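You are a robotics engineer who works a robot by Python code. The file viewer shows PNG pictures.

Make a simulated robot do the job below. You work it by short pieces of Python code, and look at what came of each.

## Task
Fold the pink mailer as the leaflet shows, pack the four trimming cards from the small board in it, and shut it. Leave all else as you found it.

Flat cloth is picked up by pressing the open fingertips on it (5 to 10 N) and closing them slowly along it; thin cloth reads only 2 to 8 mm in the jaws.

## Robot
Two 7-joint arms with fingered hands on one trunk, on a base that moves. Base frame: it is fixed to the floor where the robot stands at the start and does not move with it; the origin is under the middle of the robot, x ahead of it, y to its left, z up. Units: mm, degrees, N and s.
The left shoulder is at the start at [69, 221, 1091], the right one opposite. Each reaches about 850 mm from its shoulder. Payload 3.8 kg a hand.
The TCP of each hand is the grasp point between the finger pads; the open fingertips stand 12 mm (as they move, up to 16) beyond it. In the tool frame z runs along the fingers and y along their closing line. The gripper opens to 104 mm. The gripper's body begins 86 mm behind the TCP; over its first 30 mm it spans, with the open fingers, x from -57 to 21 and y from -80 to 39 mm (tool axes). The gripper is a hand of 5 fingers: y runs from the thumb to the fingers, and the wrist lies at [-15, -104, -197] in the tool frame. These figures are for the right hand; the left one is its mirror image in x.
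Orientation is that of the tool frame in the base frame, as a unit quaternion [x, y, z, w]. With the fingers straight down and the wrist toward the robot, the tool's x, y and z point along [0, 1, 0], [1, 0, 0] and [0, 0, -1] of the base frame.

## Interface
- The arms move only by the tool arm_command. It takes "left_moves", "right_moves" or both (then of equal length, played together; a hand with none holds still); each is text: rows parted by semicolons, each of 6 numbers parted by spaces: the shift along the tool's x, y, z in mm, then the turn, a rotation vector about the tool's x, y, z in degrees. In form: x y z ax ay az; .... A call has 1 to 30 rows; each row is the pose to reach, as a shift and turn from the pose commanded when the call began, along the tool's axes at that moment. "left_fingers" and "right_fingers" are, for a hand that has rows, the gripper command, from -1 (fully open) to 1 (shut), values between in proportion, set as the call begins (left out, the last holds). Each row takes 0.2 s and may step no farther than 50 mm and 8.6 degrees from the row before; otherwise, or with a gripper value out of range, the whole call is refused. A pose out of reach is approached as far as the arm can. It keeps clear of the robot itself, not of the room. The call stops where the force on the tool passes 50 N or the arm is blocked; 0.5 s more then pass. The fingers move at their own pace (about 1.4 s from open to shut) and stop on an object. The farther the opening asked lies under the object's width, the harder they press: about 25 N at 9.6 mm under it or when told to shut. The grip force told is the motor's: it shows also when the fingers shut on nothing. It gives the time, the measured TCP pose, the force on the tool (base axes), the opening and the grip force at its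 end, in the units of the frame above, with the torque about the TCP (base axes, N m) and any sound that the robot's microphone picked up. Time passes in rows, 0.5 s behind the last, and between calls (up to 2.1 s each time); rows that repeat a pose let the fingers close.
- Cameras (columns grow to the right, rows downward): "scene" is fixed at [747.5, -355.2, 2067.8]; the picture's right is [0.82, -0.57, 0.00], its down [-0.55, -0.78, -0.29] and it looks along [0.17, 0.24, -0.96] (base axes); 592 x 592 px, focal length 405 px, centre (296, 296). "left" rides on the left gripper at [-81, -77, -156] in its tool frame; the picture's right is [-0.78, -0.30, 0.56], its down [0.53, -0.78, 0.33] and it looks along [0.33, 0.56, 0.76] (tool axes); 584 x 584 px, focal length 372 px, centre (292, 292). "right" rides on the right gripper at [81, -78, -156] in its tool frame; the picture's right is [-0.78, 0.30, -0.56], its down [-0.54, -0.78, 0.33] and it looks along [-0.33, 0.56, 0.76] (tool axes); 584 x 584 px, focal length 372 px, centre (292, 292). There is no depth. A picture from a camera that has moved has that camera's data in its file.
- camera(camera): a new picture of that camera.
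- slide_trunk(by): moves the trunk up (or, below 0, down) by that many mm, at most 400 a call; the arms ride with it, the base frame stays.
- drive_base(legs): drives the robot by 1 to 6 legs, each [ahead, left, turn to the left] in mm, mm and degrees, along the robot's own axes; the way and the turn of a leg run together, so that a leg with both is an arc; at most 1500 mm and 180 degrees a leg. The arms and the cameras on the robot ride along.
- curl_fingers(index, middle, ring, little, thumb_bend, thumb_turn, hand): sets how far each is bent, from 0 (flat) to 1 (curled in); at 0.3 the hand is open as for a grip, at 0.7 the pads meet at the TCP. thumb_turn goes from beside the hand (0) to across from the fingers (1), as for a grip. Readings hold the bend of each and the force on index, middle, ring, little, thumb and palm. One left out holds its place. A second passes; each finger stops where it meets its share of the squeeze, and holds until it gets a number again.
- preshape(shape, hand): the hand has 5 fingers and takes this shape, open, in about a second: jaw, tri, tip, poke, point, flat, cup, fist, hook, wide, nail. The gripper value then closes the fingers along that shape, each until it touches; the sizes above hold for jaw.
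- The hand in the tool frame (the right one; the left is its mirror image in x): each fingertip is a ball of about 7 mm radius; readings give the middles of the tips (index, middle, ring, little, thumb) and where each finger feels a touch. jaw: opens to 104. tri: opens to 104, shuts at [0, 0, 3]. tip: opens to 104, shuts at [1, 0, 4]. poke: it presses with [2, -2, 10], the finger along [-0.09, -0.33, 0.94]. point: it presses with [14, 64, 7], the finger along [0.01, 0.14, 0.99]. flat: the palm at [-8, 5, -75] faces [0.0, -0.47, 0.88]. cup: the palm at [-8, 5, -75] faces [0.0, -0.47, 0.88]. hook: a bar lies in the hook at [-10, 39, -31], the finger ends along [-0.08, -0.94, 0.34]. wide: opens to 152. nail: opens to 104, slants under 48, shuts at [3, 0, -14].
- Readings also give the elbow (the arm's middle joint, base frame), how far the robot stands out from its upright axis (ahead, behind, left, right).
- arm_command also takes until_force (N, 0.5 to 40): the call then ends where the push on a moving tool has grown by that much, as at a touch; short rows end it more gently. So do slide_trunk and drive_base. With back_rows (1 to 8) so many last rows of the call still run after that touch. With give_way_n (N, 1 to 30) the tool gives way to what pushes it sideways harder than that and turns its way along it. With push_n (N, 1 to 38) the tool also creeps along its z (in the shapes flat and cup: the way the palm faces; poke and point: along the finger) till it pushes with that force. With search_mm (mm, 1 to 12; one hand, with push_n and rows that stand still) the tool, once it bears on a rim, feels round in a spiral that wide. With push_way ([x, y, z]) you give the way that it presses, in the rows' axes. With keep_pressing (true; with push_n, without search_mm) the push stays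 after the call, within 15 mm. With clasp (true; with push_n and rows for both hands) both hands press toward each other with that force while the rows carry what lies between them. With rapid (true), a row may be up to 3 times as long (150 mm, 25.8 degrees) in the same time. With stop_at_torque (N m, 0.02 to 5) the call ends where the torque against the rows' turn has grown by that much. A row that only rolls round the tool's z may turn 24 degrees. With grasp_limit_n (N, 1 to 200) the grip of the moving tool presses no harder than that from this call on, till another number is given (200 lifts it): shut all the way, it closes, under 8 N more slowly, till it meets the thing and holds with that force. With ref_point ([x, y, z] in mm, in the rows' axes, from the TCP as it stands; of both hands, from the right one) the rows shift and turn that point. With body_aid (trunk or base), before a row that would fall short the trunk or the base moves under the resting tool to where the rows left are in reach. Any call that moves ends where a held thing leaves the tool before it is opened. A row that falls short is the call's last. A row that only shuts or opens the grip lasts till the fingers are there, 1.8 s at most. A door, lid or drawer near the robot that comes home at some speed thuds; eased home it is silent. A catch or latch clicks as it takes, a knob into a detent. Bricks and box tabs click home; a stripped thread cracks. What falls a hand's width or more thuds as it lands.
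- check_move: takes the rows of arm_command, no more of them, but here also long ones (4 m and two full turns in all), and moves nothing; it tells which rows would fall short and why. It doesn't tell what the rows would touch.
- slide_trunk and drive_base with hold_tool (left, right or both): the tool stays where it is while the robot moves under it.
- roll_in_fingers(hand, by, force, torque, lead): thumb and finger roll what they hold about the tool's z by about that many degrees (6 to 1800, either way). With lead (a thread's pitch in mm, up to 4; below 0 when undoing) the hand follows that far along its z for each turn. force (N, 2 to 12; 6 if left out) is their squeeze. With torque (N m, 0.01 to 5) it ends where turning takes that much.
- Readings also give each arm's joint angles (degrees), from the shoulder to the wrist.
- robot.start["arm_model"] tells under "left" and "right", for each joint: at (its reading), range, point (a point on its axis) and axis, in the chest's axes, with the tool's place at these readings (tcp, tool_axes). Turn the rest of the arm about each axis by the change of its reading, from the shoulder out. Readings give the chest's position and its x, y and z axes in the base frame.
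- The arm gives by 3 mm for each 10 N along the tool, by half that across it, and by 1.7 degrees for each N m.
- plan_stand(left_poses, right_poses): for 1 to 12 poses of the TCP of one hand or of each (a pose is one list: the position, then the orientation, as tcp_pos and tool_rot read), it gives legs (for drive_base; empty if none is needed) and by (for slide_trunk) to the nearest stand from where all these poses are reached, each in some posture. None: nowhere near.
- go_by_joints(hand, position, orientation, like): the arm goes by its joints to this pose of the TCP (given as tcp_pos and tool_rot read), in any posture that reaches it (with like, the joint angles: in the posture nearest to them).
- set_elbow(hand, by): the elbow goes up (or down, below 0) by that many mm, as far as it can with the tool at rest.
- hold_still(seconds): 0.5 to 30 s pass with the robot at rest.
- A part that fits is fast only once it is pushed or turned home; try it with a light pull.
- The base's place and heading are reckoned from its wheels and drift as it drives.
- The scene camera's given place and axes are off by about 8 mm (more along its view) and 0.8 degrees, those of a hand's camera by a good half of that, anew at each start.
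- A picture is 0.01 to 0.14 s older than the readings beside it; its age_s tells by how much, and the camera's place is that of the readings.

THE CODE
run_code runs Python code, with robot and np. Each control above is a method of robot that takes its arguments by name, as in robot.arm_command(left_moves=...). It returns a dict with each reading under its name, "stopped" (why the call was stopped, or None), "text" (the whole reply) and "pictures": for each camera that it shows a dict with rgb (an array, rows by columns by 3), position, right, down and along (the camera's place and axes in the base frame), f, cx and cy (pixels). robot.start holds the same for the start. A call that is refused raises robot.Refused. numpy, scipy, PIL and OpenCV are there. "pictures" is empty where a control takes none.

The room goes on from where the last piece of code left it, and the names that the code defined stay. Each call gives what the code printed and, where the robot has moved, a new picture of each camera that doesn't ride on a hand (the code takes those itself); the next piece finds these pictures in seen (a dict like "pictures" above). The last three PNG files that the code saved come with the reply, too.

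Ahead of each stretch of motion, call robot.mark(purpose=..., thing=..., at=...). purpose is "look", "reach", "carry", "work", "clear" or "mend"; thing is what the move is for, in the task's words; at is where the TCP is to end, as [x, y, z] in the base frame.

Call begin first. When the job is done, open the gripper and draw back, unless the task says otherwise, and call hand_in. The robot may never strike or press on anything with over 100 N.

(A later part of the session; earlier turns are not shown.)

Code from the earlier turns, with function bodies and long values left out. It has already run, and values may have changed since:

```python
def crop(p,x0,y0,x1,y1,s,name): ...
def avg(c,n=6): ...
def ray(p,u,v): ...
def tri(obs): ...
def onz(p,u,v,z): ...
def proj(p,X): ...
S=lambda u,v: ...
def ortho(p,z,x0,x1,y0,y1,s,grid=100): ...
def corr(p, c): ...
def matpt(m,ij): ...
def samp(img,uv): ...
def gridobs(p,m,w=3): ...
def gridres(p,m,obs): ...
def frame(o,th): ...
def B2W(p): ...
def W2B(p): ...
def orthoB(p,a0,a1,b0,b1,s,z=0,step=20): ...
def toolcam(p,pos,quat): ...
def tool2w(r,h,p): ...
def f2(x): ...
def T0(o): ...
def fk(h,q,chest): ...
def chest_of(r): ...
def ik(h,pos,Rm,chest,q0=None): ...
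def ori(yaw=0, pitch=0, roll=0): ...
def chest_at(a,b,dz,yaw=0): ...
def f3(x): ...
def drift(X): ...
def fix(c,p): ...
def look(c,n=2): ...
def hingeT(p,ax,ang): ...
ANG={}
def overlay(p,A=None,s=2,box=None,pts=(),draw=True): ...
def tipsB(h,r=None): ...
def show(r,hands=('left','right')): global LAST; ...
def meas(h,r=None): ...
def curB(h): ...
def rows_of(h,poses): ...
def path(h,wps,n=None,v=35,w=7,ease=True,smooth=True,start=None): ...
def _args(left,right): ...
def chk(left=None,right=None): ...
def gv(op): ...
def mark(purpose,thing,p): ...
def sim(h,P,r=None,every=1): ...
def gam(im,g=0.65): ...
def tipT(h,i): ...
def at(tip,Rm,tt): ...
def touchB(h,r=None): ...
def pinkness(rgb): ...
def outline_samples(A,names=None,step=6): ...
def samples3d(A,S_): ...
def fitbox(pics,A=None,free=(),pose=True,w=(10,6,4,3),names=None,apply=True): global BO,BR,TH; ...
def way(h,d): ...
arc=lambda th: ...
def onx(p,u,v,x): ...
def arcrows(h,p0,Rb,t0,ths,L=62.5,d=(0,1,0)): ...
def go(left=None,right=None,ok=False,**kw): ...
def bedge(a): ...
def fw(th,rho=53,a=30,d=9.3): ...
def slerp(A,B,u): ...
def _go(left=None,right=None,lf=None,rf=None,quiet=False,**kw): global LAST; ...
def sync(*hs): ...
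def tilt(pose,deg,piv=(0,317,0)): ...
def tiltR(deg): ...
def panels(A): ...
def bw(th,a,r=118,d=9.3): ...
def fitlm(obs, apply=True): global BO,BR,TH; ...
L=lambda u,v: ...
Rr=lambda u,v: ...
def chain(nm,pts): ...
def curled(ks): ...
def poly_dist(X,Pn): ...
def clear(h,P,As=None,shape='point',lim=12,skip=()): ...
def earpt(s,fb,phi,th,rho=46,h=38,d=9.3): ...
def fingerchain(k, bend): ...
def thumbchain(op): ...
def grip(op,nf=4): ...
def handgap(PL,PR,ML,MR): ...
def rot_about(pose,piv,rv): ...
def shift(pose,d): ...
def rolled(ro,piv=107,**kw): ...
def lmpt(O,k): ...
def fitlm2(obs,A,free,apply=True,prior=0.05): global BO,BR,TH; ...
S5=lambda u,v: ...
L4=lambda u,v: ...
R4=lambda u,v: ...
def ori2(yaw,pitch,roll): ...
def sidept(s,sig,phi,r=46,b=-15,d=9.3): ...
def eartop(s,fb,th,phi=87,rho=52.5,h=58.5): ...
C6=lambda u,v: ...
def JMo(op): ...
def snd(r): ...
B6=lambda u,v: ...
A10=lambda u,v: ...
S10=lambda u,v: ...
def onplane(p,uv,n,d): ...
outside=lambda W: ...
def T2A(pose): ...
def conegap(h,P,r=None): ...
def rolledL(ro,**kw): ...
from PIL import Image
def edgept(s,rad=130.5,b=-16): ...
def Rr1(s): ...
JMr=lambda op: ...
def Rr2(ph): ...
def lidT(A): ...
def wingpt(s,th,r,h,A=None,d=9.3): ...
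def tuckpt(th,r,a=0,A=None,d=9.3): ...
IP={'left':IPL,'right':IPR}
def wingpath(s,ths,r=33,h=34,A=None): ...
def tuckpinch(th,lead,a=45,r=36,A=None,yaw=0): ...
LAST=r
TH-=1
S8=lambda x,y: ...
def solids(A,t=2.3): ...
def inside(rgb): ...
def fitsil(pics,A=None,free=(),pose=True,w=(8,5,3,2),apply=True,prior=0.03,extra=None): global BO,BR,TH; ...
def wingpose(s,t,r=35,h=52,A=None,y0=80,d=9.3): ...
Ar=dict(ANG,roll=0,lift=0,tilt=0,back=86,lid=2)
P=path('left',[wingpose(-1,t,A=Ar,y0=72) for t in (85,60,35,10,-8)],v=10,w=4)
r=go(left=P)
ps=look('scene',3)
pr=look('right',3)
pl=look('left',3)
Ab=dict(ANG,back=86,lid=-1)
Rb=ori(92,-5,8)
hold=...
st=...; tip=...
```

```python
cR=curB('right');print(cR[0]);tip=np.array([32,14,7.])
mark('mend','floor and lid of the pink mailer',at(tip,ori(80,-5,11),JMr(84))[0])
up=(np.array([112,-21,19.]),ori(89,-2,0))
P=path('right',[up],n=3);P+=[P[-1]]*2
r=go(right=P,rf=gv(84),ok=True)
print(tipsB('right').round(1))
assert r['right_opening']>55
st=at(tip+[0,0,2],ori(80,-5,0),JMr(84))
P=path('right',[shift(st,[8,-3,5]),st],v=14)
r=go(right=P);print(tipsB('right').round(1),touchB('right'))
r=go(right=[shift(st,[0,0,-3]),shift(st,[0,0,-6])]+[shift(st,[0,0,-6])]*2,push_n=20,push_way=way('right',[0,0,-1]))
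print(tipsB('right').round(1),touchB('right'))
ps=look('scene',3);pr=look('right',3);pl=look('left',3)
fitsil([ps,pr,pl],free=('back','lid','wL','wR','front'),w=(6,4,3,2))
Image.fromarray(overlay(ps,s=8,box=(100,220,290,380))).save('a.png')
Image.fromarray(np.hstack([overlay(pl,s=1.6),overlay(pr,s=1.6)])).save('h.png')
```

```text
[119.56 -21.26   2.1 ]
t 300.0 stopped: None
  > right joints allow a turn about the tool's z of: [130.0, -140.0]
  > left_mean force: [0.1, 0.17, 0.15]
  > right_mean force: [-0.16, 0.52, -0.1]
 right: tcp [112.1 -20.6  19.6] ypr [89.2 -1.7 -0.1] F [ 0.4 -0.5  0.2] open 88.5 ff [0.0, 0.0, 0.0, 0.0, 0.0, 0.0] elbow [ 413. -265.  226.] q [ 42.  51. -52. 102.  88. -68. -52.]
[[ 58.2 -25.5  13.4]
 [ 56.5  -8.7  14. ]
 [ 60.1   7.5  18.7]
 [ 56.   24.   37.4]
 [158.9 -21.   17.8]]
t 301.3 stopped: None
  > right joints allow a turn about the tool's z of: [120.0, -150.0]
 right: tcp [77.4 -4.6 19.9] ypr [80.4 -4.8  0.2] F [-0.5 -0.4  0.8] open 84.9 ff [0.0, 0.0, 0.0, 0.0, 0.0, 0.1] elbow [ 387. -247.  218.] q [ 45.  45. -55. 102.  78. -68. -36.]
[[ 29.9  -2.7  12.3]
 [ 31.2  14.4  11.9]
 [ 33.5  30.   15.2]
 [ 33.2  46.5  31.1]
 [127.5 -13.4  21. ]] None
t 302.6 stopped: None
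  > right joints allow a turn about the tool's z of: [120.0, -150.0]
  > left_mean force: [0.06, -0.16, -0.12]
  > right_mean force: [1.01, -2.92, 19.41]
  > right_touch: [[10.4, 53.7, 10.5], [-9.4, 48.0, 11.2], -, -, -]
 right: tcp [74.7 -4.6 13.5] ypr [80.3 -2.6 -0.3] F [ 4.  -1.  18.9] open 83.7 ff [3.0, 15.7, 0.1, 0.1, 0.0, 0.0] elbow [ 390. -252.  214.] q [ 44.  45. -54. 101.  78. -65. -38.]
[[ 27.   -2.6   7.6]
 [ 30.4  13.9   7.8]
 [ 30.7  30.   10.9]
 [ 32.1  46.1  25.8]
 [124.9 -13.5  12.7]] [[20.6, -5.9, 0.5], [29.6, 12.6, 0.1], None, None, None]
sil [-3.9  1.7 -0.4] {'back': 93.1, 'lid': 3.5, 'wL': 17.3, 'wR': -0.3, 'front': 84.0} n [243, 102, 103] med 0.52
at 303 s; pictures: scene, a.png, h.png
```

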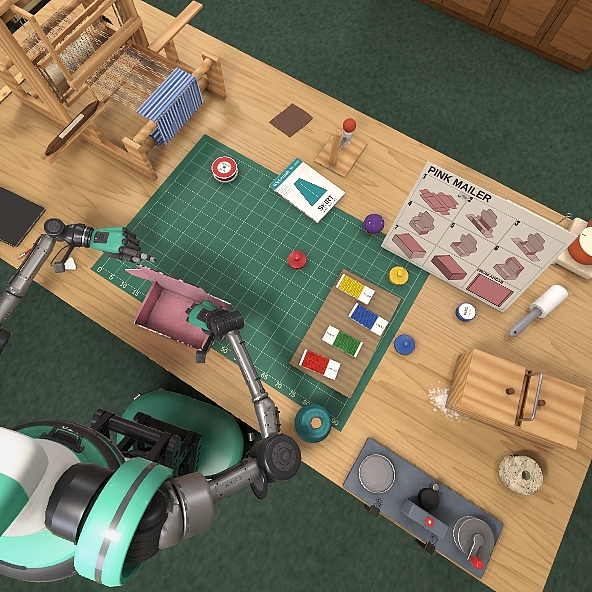

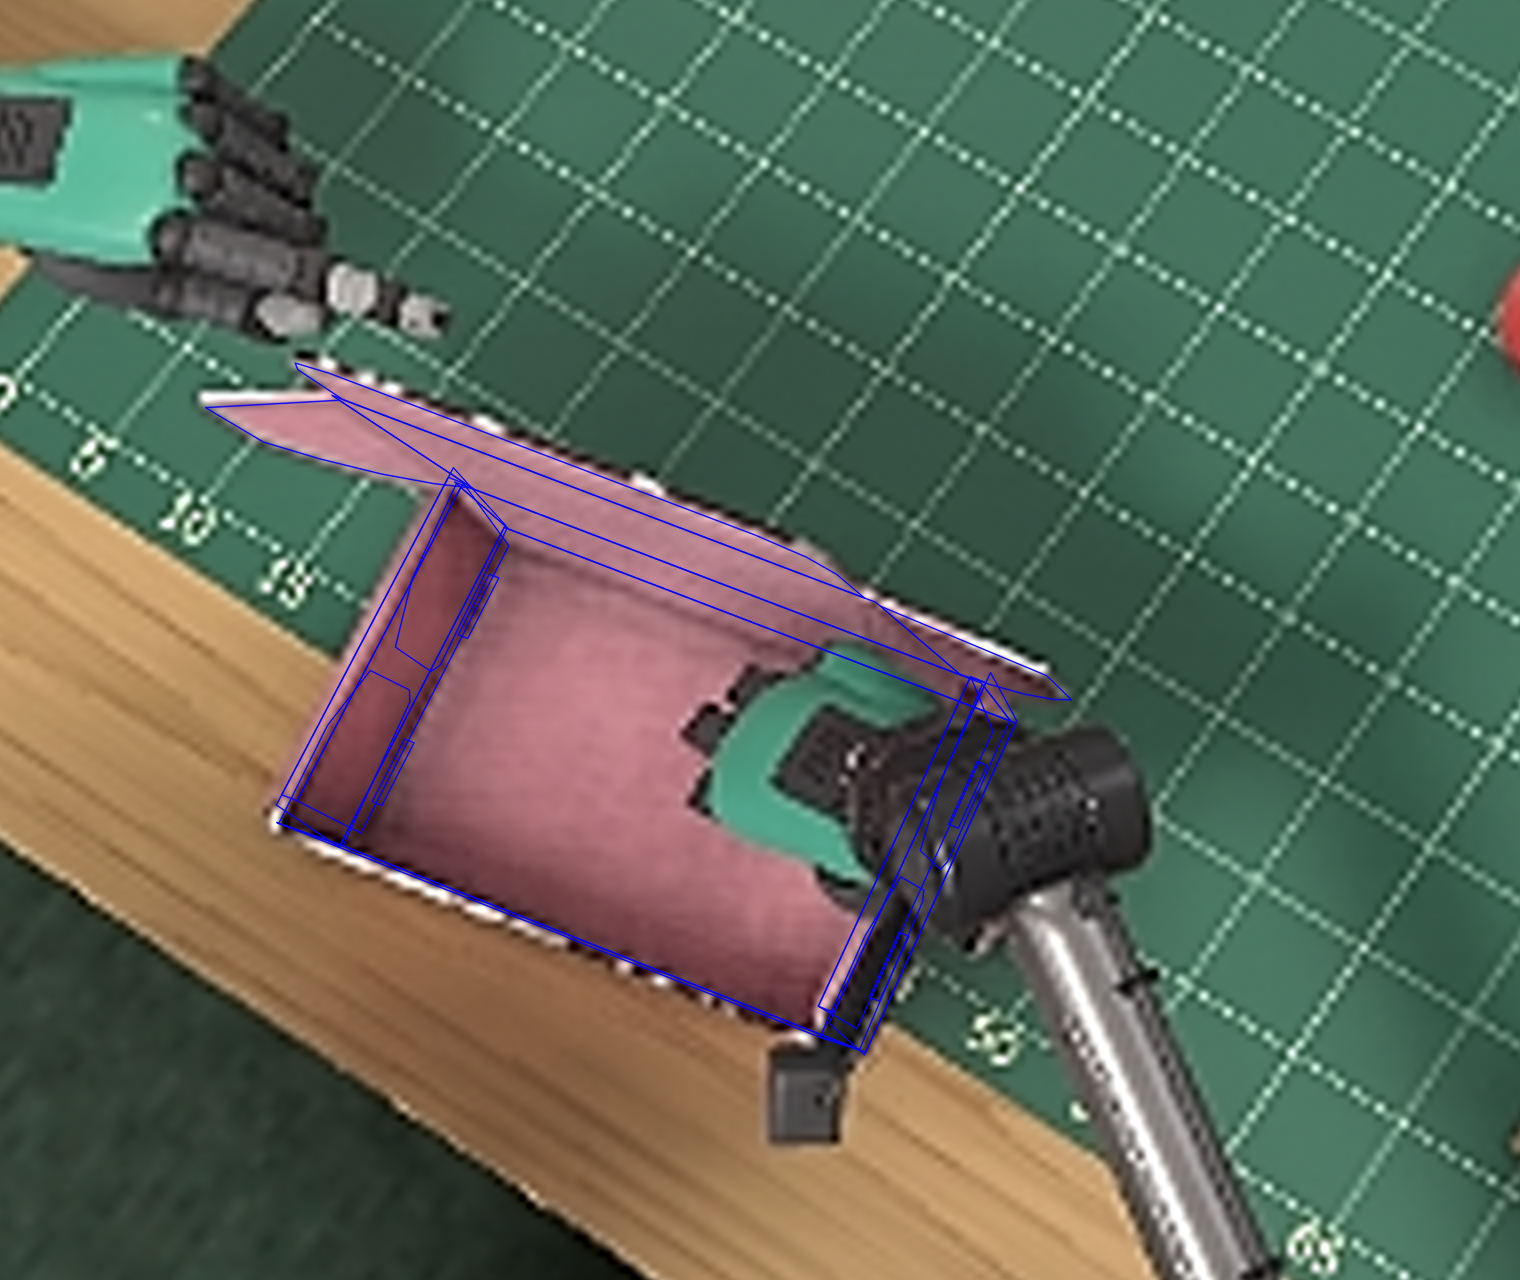

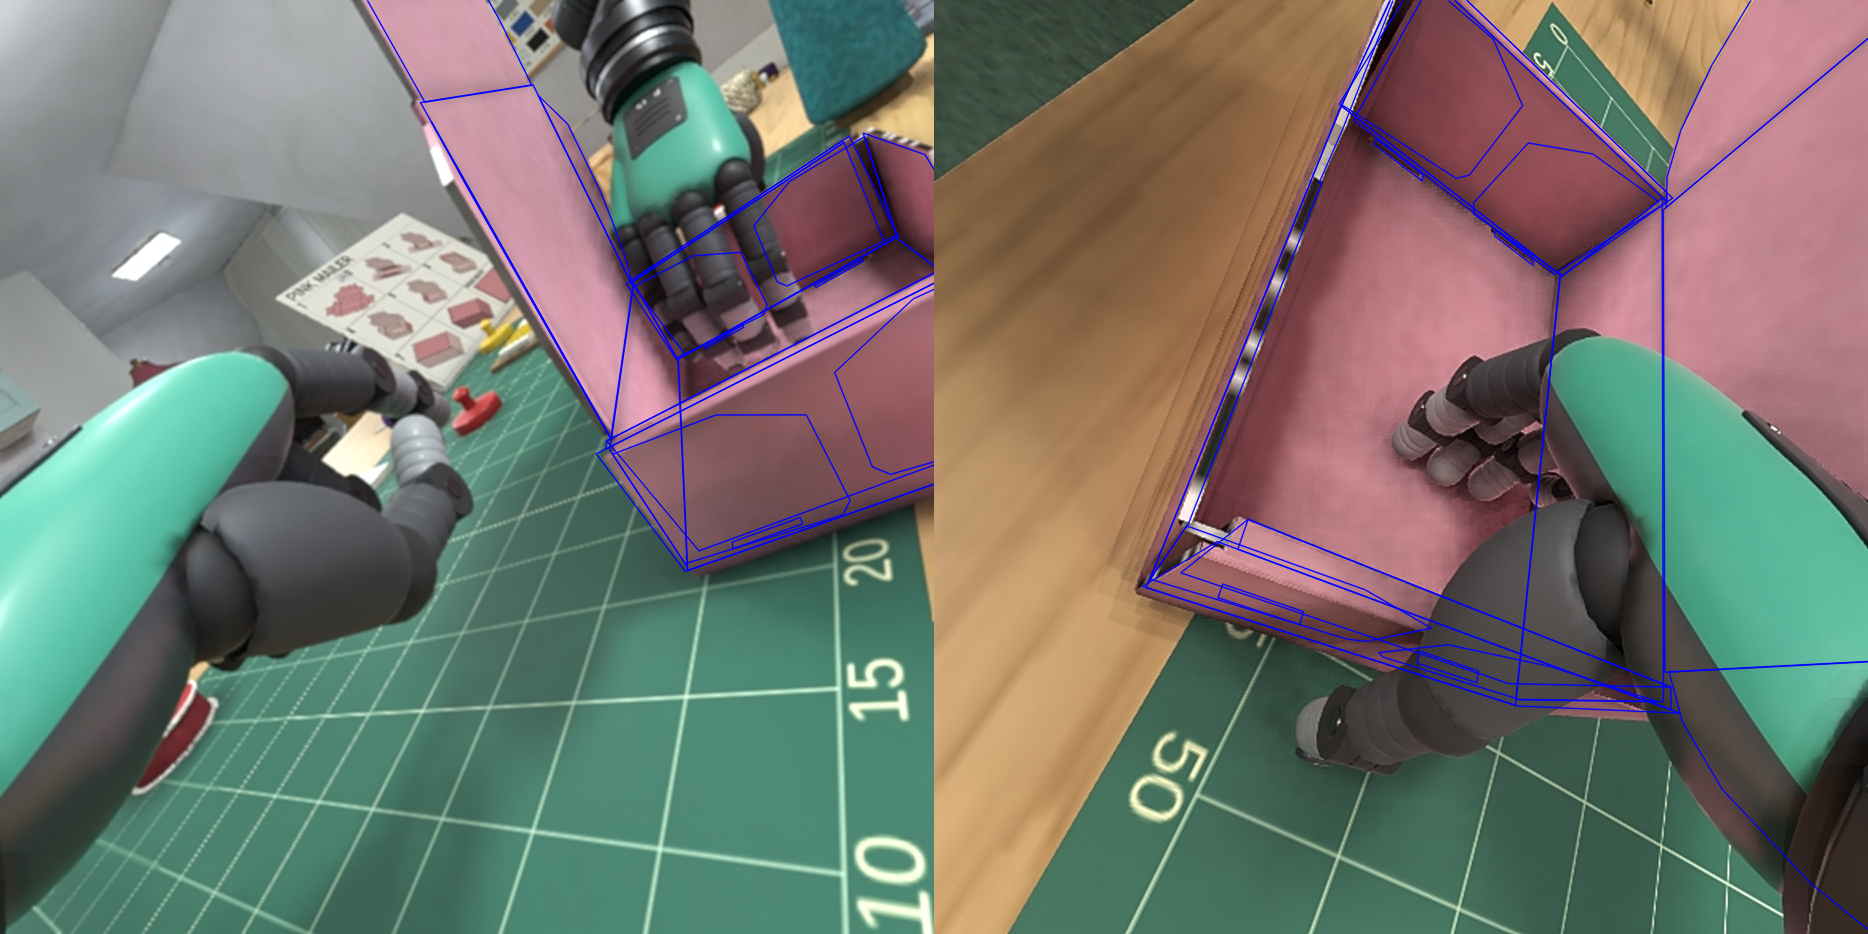

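```python
cR=curB('right');tc=cR[0]+cR[1]@np.array(LAST['right_fingertips'][1]);print(tc)
P=[shift(rot_about(cR,tc,[-d,0,0]),[0,0.12*d,0]) for d in (3,6.5,10,13)];P+=[P[-1]]*2
print(P[-1][1][:,2].round(2));chk(right=P)
r=go(right=P,push_n=20,push_way=way('right',[0,0,-1]),keep_pressing=True)
print(snd(r),tipsB('right').round(1),touchB('right'))
ps=look('scene',3);pr=look('right',3);pl=look('left',3)
fitsil([ps,pr,pl],dict(ANG,back=88,lid=0),free=('back','lid','wL','wR','front'),w=(10,6,4,3,2))
Image.fromarray(overlay(ps,s=8,box=(100,220,290,380))).save('a.png')
Image.fromarray(np.hstack([overlay(pl,s=1.6),overlay(pr,s=1.6)])).save('h.png')
```

```text
[33.4  12.9   0.15]
[ 0.09 -0.24 -0.97]
check: every row is in reach
right fingertips at the last pose, as now bent (base frame): [[689.0, 52.0, 882.0], [704.0, 58.0, 879.0], [718.0, 68.0, 878.0], [734.0, 77.0, 889.0], [736.0, -33.0, 893.0]]
t 304.3 stopped: None
  > right joints allow a turn about the tool's z of: [210.0, -120.0]
  > left_mean force: [-0.01, 0.11, -0.01]
  > right_mean force: [-0.49, -5.64, 23.91]
  > right_touch: [-, [-14.5, 47.7, 12.1], -, -, -]
 right: tcp [79.5 -2.1 18.5] ypr [81.7 -4.5 11.5] F [ 4.5 -4.3 23.4] open 84.6 ff [0.0, 22.5, 0.0, 0.4, 0.0, 2.1] elbow [ 369. -223.  215.] q [ 48.  39. -54.  89.  86. -76. -40.]
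[] [[ 30.7  -1.4  11.7]
 [ 35.3  14.6   8.7]
 [ 35.1  30.9   8.8]
 [ 36.3  49.7  20.1]
 [129.7 -10.3  19.5]] [None, [35.3, 16.3, 0.0], None, None, None]
sil [ 0.3 -1.   0.3] {'back': 86.3, 'lid': -3.1, 'wL': 15.1, 'wR': -1.7, 'front': 85.9} n [244, 85, 82] med 0.54
at 304 s; pictures: scene, a.png, h.png
```

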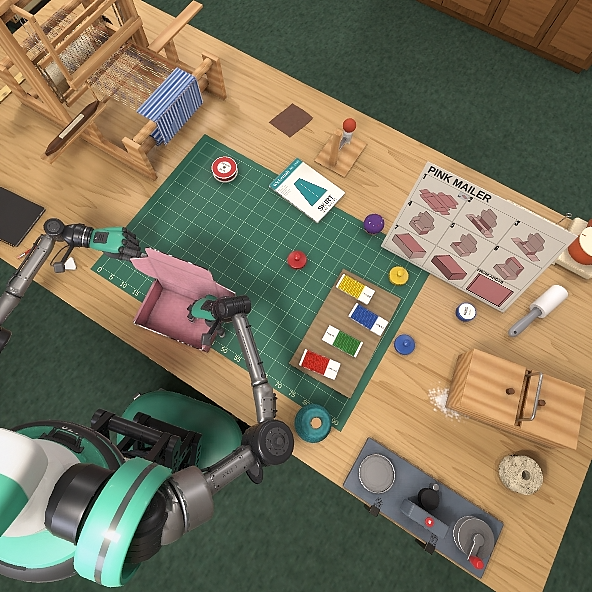

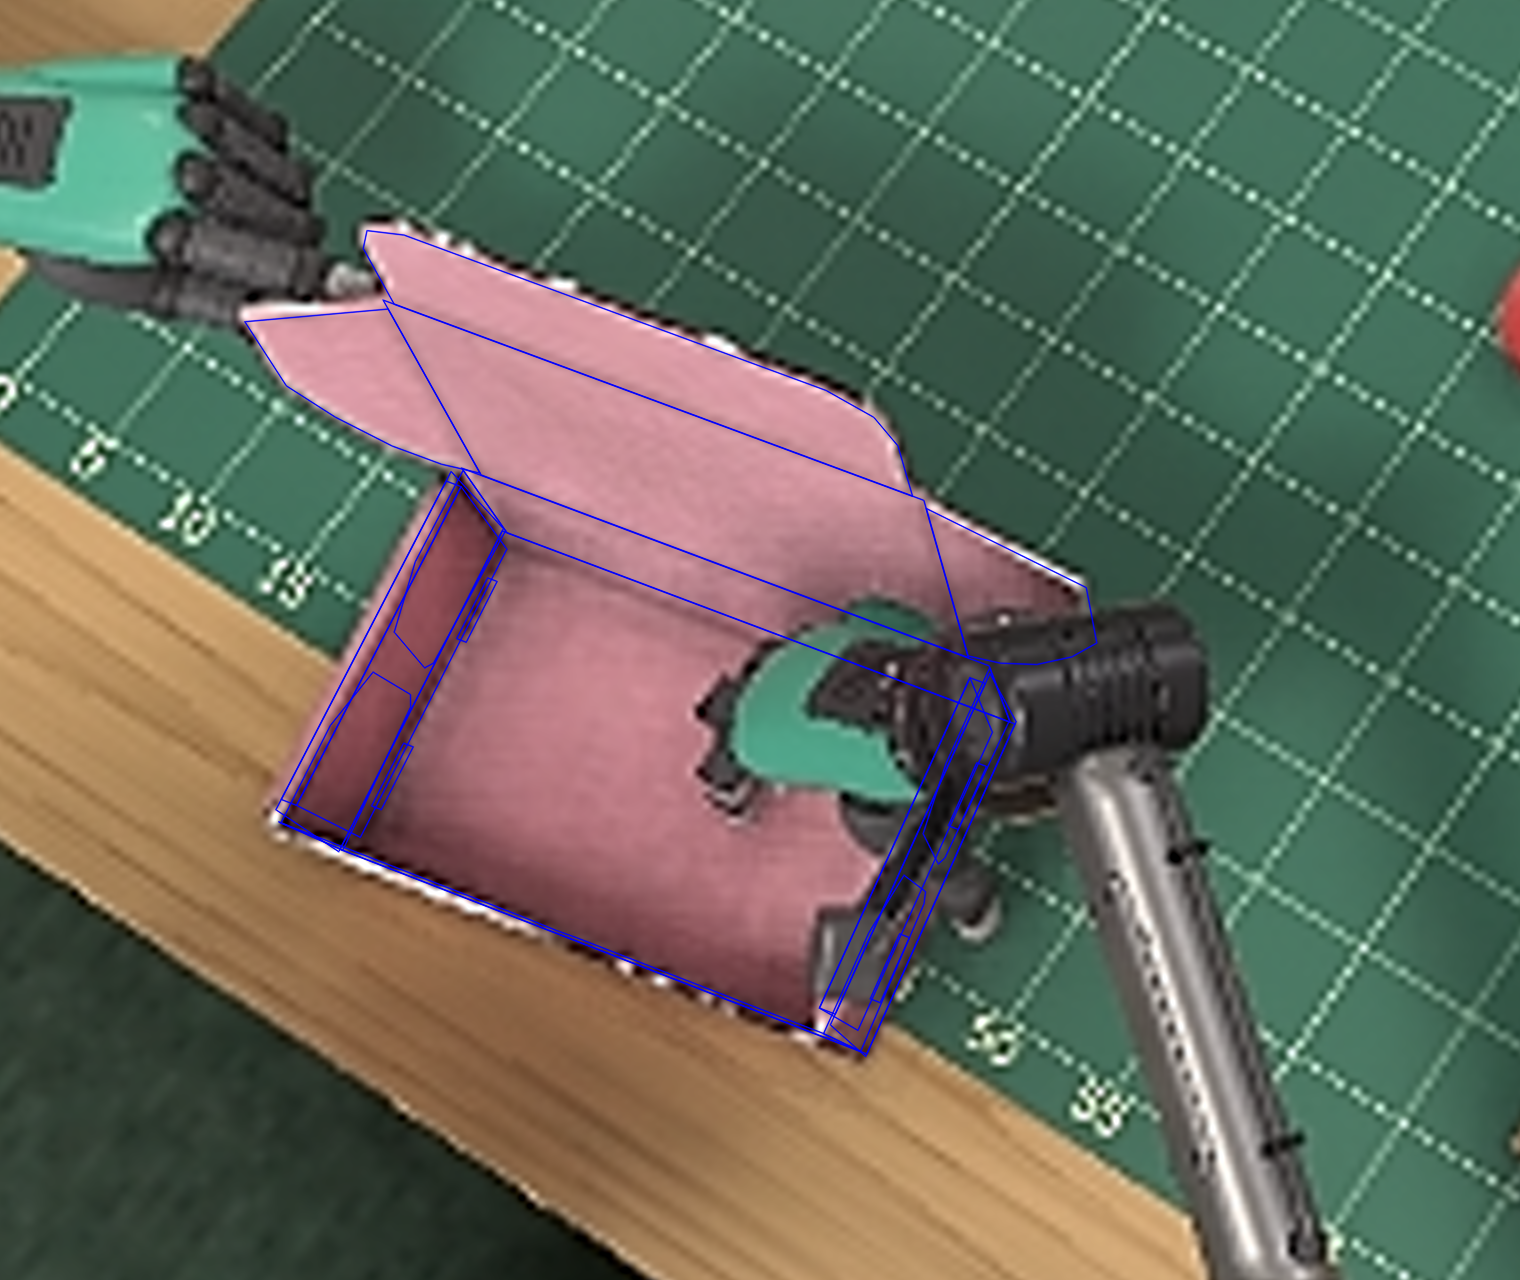

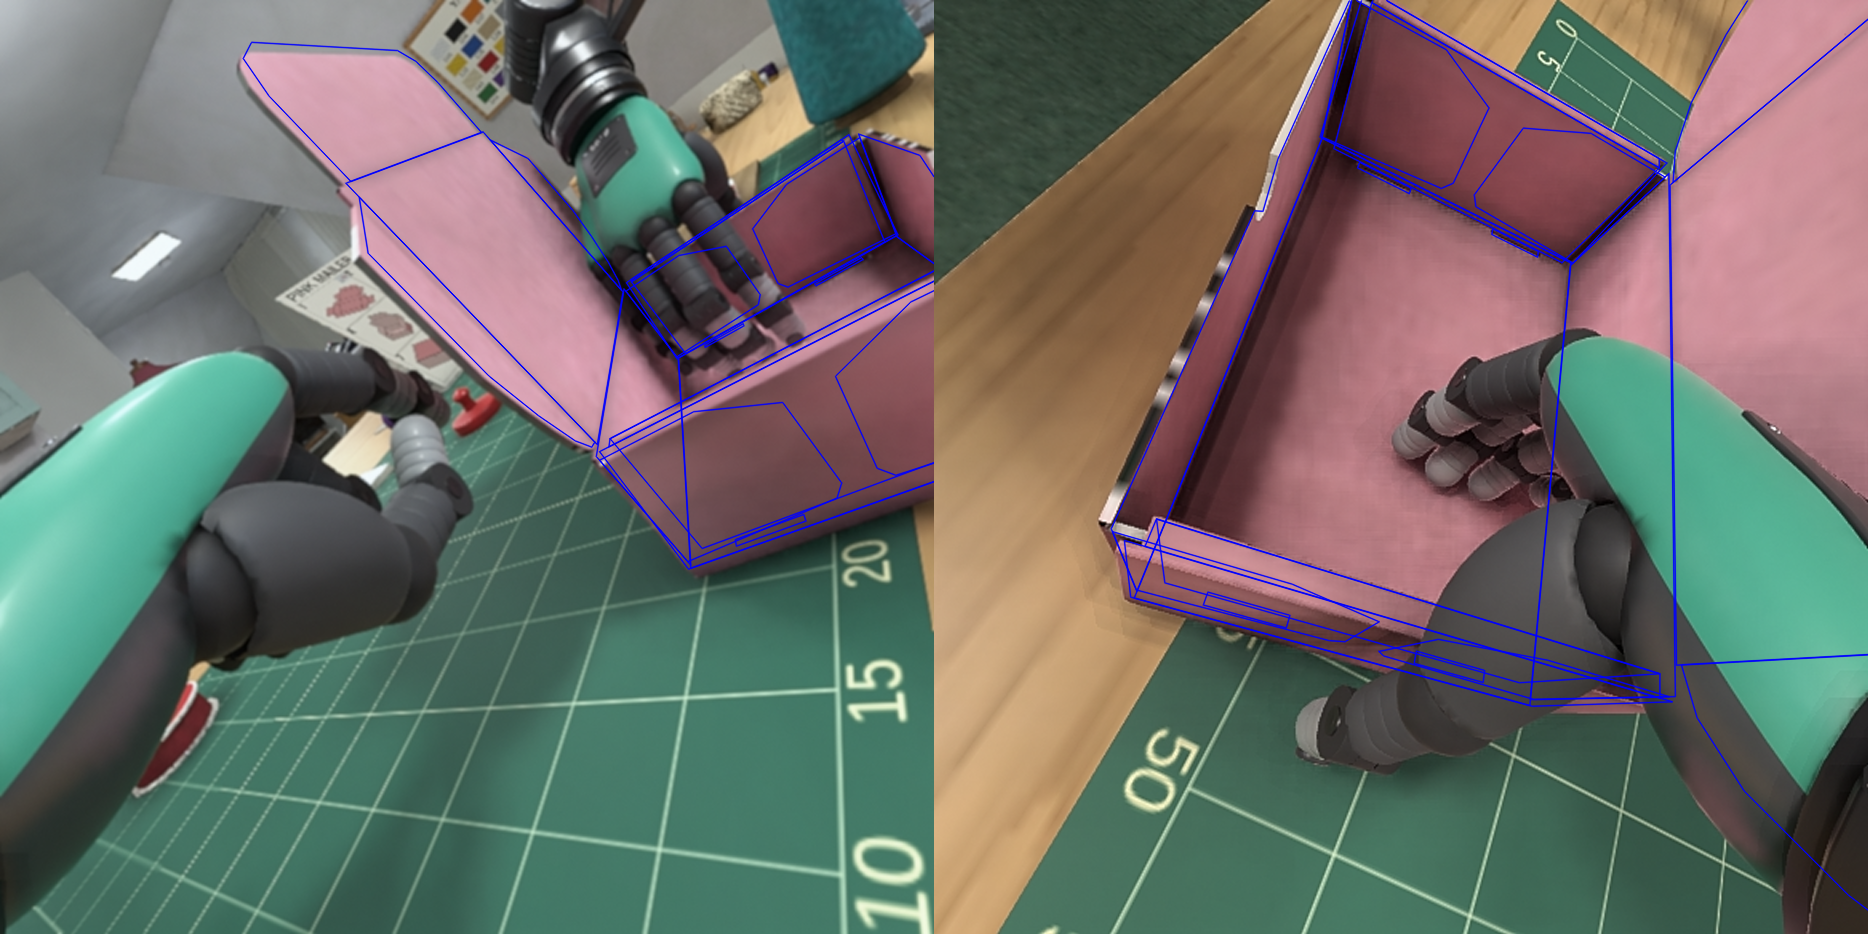

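```python
def wingpose(s,t,r=38,h=52,A=None,y0=78,d=9.3):
    hd='right' if s>0 else 'left'
    Rm=ori(s*np.interp(t,[0,125],[y0,64]),np.interp(t,[0,125],[36,26]),0)
    return at(wingpt(s,t,r,h,A,d),Rm,IP[hd])
print(tipsB('left')[0]);ths=[2,25,48,70]
W=[wingpose(-1,t) for t in ths+[90,110,126]]
clear('left',W,[dict(ANG,wL=max(t,13)) for t in ths+[90,110,126]],'point',lim=14)
P=path('left',W[:4],v=9,w=4);chk(left=P)
mark('work','left lid wing of the pink mailer',W[-1][0])
r=go(left=P,until_force=7);show(r);print(snd(r),touchB('left'),touchB('right'),tipsB('left')[0])
ps=look('scene',3);pr=look('right',3);pl=look('left',3)
fitsil([ps,pr,pl],dict(ANG,wL=66),free=('back','lid','wL'),w=(8,6,4,3,2))
Image.fromarray(overlay(ps,s=8,box=(100,220,290,380))).save('a.png')
Image.fromarray(np.hstack([overlay(pl,s=1.6),overlay(pr,s=1.6)])).save('h.png')
```

```text
[-116.72  105.97  114.11]
1 [-188.   88.   76.] low th 84 ['wL:idx 5']
2 [-190.   70.   80.] low th 89 ['wL:idxT 0']
3 [-185.   53.   83.] low th 94 ['wL:idxT -0']
4 [-175.   40.   86.] low th 97 ['wL:idxT -0']
5 [-163.   32.   88.] low th 100 ['wL:idxT -0']
6 [-150.   29.   90.] low th 102 ['wL:idxT -0']
7 [-139.   29.   91.] low th 103 ['wL:idxT -0']
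check: every row is in reach
left fingertips at the last pose, as now bent (base frame): [[644.0, 207.0, 1000.0], [587.0, 279.0, 1014.0], [592.0, 294.0, 1017.0], [597.0, 305.0, 1021.0], [609.0, 228.0, 1007.0]]
t 308.0 stopped: None
  > left joints allow a turn about the tool's z of: [130.0, -40.0]
  > left_touch: [[-19.8, 65.9, 5.7], -, -, -, -]
  > right_touch: [-, [-15.2, 52.6, 11.7], -, [-54.7, 20.1, -81.8], -]
 left: tcp [-176.9   41.3   87.6] ypr [-69.9  30.4   0. ] F [-3.1  1.7 -0.4] open 95.9 ff [2.6, 0.1, 0.1, 0.0, 0.0, 0.0] elbow [-432. -328.  182.] q [ 27.  44. -25.  92. 108. -60. -67.]
t 308.0 stopped: None
  > left joints allow a turn about the tool's z of: [130.0, -40.0]
  > left_touch: [[-19.8, 65.9, 5.7], -, -, -, -]
  > right_touch: [-, [-15.2, 52.6, 11.7], -, [-54.7, 20.1, -81.8], -]
 left: tcp [-176.9   41.3   87.6] ypr [-69.9  30.4   0. ] F [-3.1  1.7 -0.4] open 95.9 ff [2.6, 0.1, 0.1, 0.0, 0.0, 0.0] elbow [-432. -328.  182.] q [ 27.  44. -25.  92. 108. -60. -67.]
 right: tcp [76.5 -0.2 17.7] ypr [81.  -3.9 11.4] F [-1.2 -2.9 19.5] open 86.0 ff [0.1, 18.5, 0.0, 0.6, 0.1, 4.0] elbow [ 367. -227.  213.] q [ 48.  39. -54.  89.  86. -75. -40.]
[] [[-114.0, 43.2, 116.0], None, None, None, None] [None, [27.6, 20.2, -0.3], None, [63.0, 72.6, 85.5], None] [-122.42   45.14  118.74]
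sil [-5.6 -3.5  0.5] {'back': 81.4, 'lid': 6.1, 'wL': 72.2} n [243, 22, 239] med 0.7
at 308 s; pictures: scene, a.png, h.png
```

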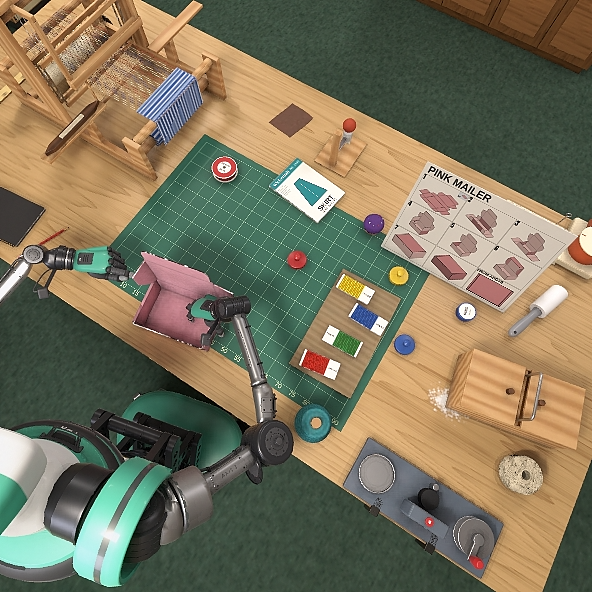

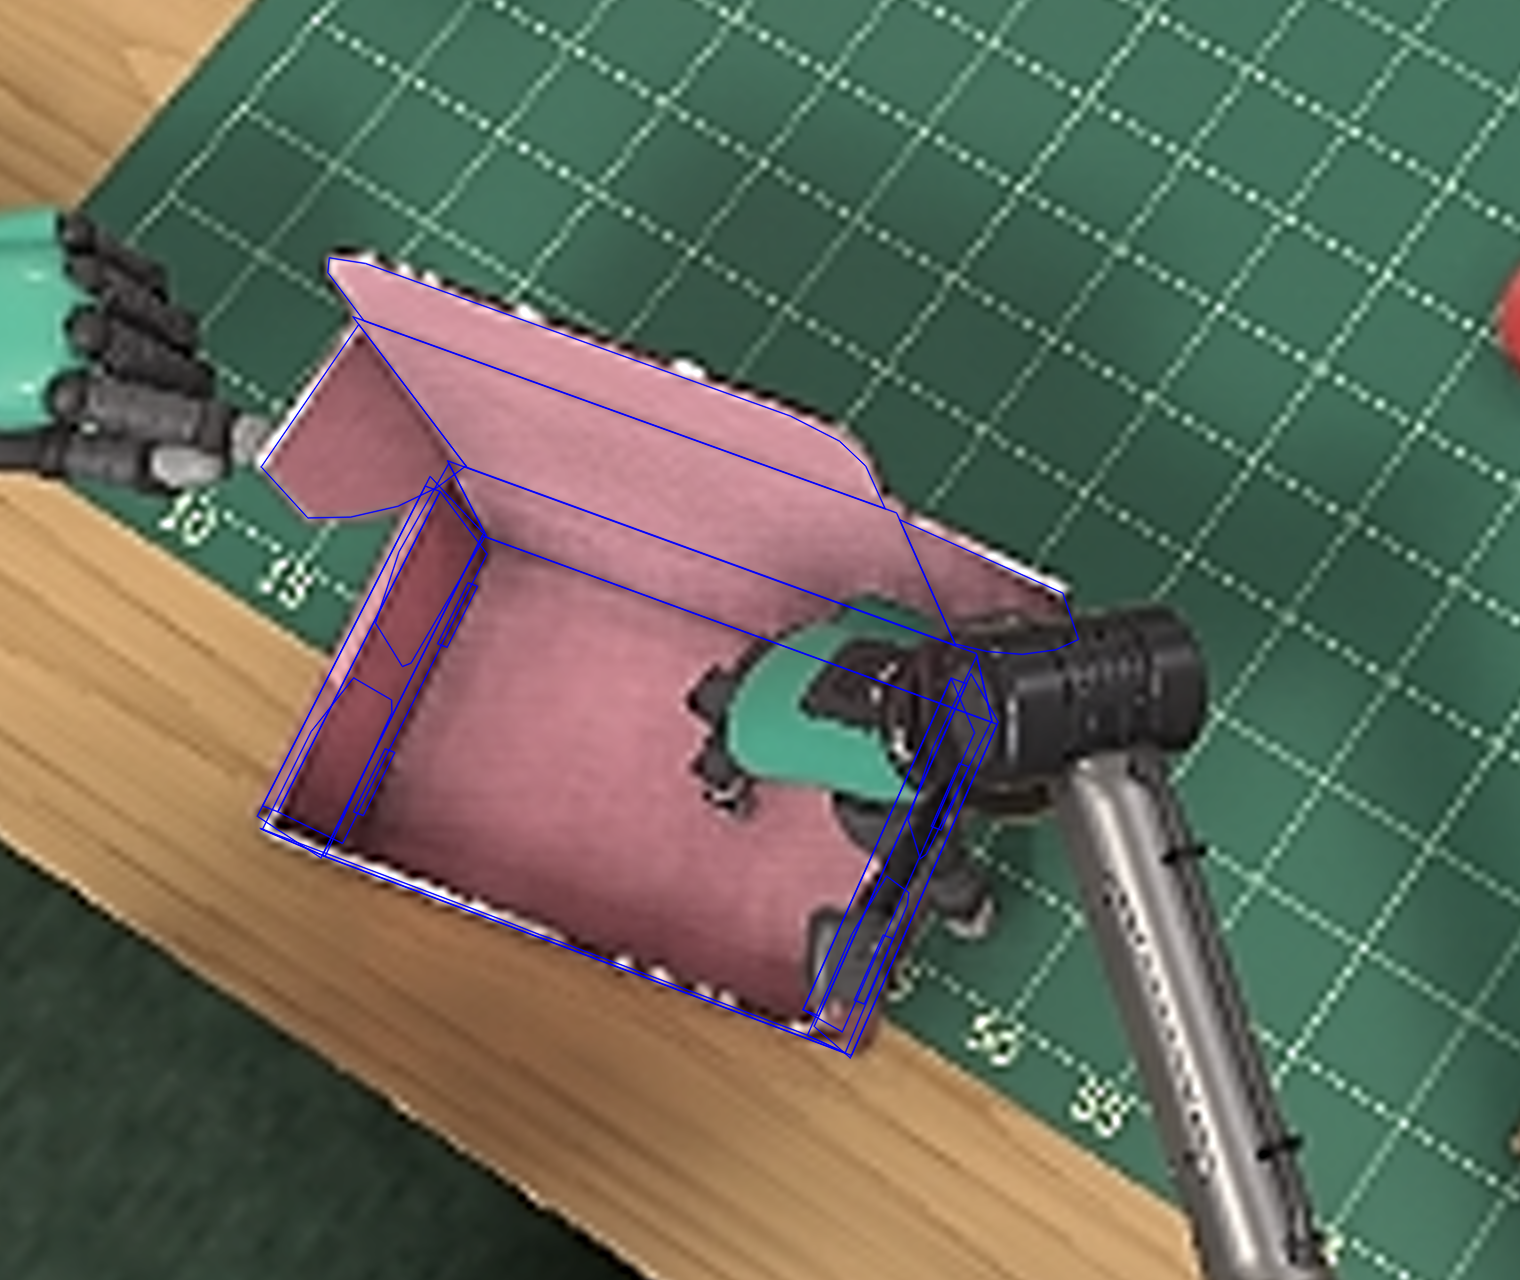

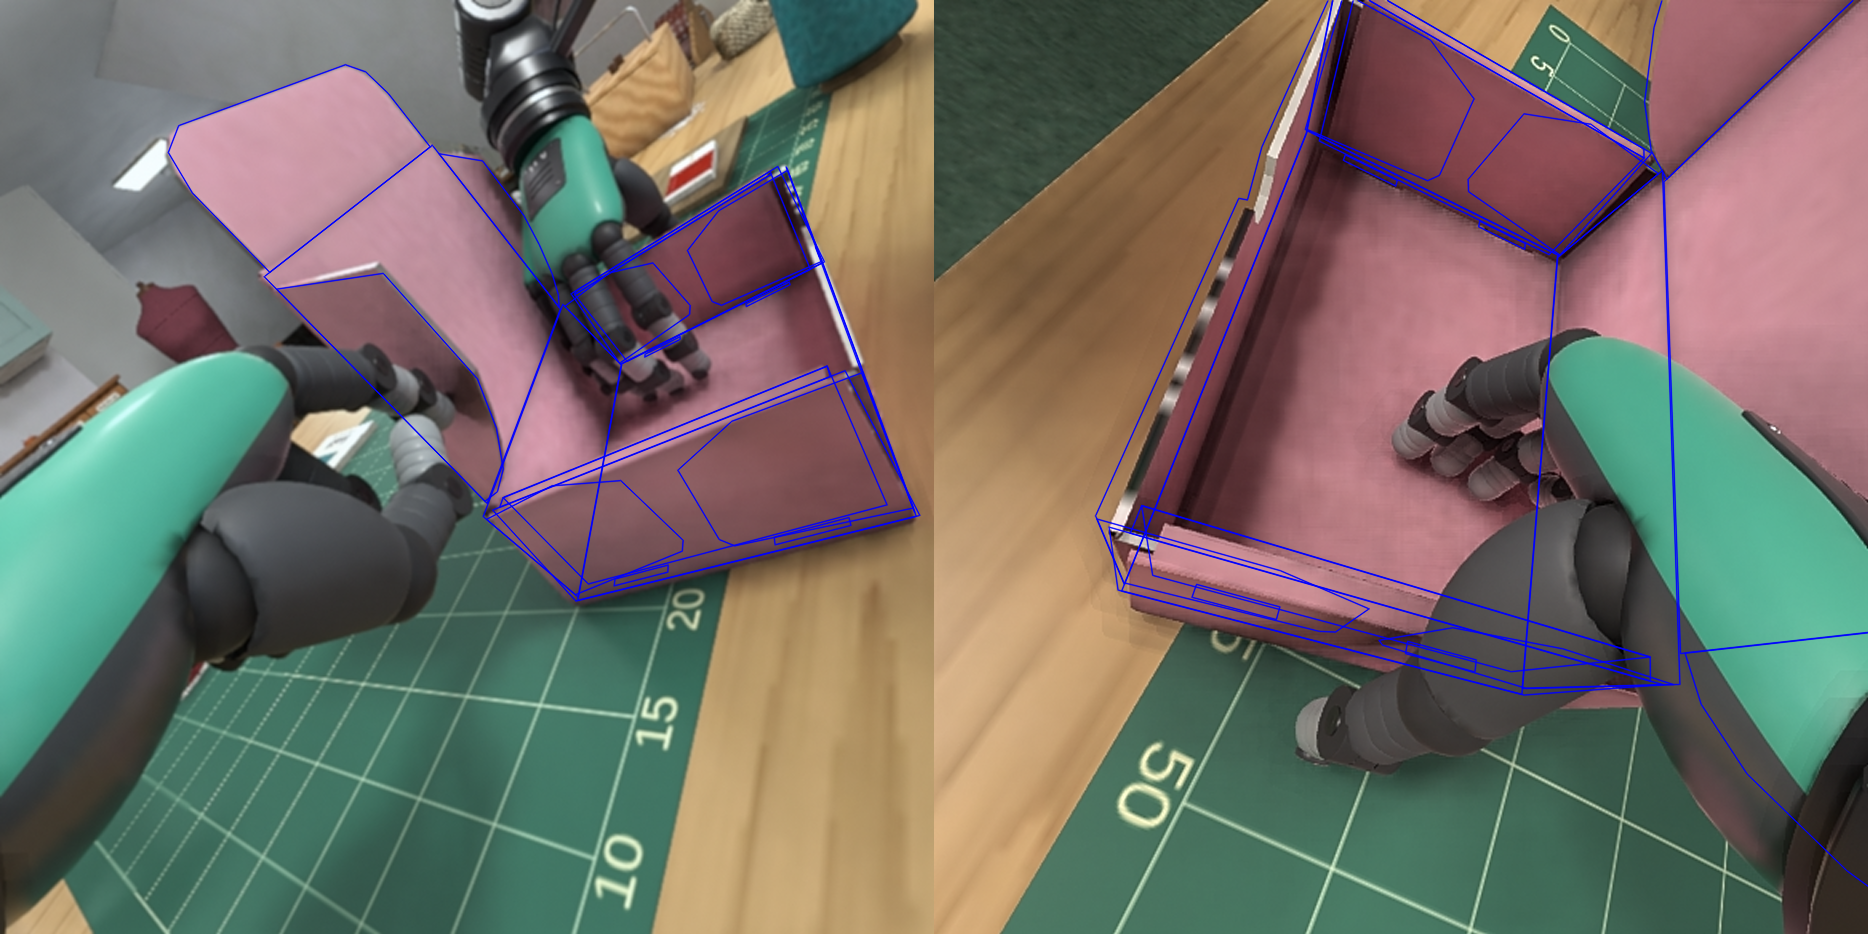

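```python
BO,BR=frame(B2W([5,3,0]),TH-0.4);TH-=0.4
fitsil([ps,pr,pl],dict(ANG,wL=66,back=85,lid=2),free=('back','lid','wL'),pose=False,w=(6,4,3,2))
print(touchB('left'),wingpt(-1,ANG['wL'],38,52),tipsB('left')[0])
W=[wingpose(-1,t) for t in (88,108,126)]
P=path('left',W,v=9,w=4);chk(left=P)
r=go(left=P,until_force=7);show(r);print(snd(r),touchB('left'),touchB('right'),tipsB('left')[0])
ps=look('scene',3);pr=look('right',3);pl=look('left',3)
fitsil([ps,pr,pl],dict(ANG,wL=122),free=('back','lid','wL'),pose=False,w=(8,6,4,3,2))
Image.fromarray(overlay(ps,s=8,box=(100,220,290,380))).save('a.png')
Image.fromarray(np.hstack([overlay(pl,s=1.6),overlay(pr,s=1.6)])).save('h.png')
```

```text
sil [-4.2 -0.   0. ] {'back': 85.5, 'lid': 1.5, 'wL': 71.0} n [267, 63, 189] med 0.98
[[-109.0, 43.9, 116.0], None, None, None, None] [-118.19   41.72  115.94] [-117.46   45.85  118.74]
check: every row is in reach
left fingertips at the last pose, as now bent (base frame): [[654.0, 176.0, 998.0], [592.0, 241.0, 1019.0], [595.0, 257.0, 1022.0], [600.0, 268.0, 1027.0], [619.0, 193.0, 1009.0]]
t 310.0 stopped: None
  > left joints allow a turn about the tool's z of: [150.0, -180.0]
  > left_touch: [[-11.3, 69.3, 4.9], -, -, -, -]
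  > right_touch: [-, [-14.9, 50.7, 10.4], -, -, -]
 left: tcp [-141.8   25.9   89.7] ypr [-64.   26.1  -0.1] F [-1.4 -1.9  0.4] open 0.4 ff [2.1, 0.0, 0.0, 0.1, 0.1, 0.1] elbow [-437. -338.  191.] q [ 26.  48. -30. 103.  97. -50. -50.]
t 310.0 stopped: None
  > left joints allow a turn about the tool's z of: [150.0, -180.0]
  > left_touch: [[-11.3, 69.3, 4.9], -, -, -, -]
  > right_touch: [-, [-14.9, 50.7, 10.4], -, -, -]
 left: tcp [-141.8   25.9   89.7] ypr [-64.   26.1  -0.1] F [-1.4 -1.9  0.4] open 0.4 ff [2.1, 0.0, 0.0, 0.1, 0.1, 0.1] elbow [-437. -338.  191.] q [ 26.  48. -30. 103.  97. -50. -50.]
 right: tcp [79.1  0.2 17.6] ypr [81.2 -3.9 11.6] F [-4.7  0.6 20.1] open 85.3 ff [0.0, 20.0, 0.1, 0.1, 0.1, 1.7] elbow [ 371. -227.  213.] q [ 48.  38. -54.  88.  87. -75. -40.]
[] [[-79.0, 44.0, 115.8], None, None, None, None] [None, [31.9, 20.2, 1.0], None, None, None] [-84.33  38.8  117.12]
sil [0.  0.  1.2] {'back': 86.1, 'lid': -2.4, 'wL': 133.1} n [218, 35, 185] med 0.58
at 310 s; pictures: scene, a.png, h.png
```

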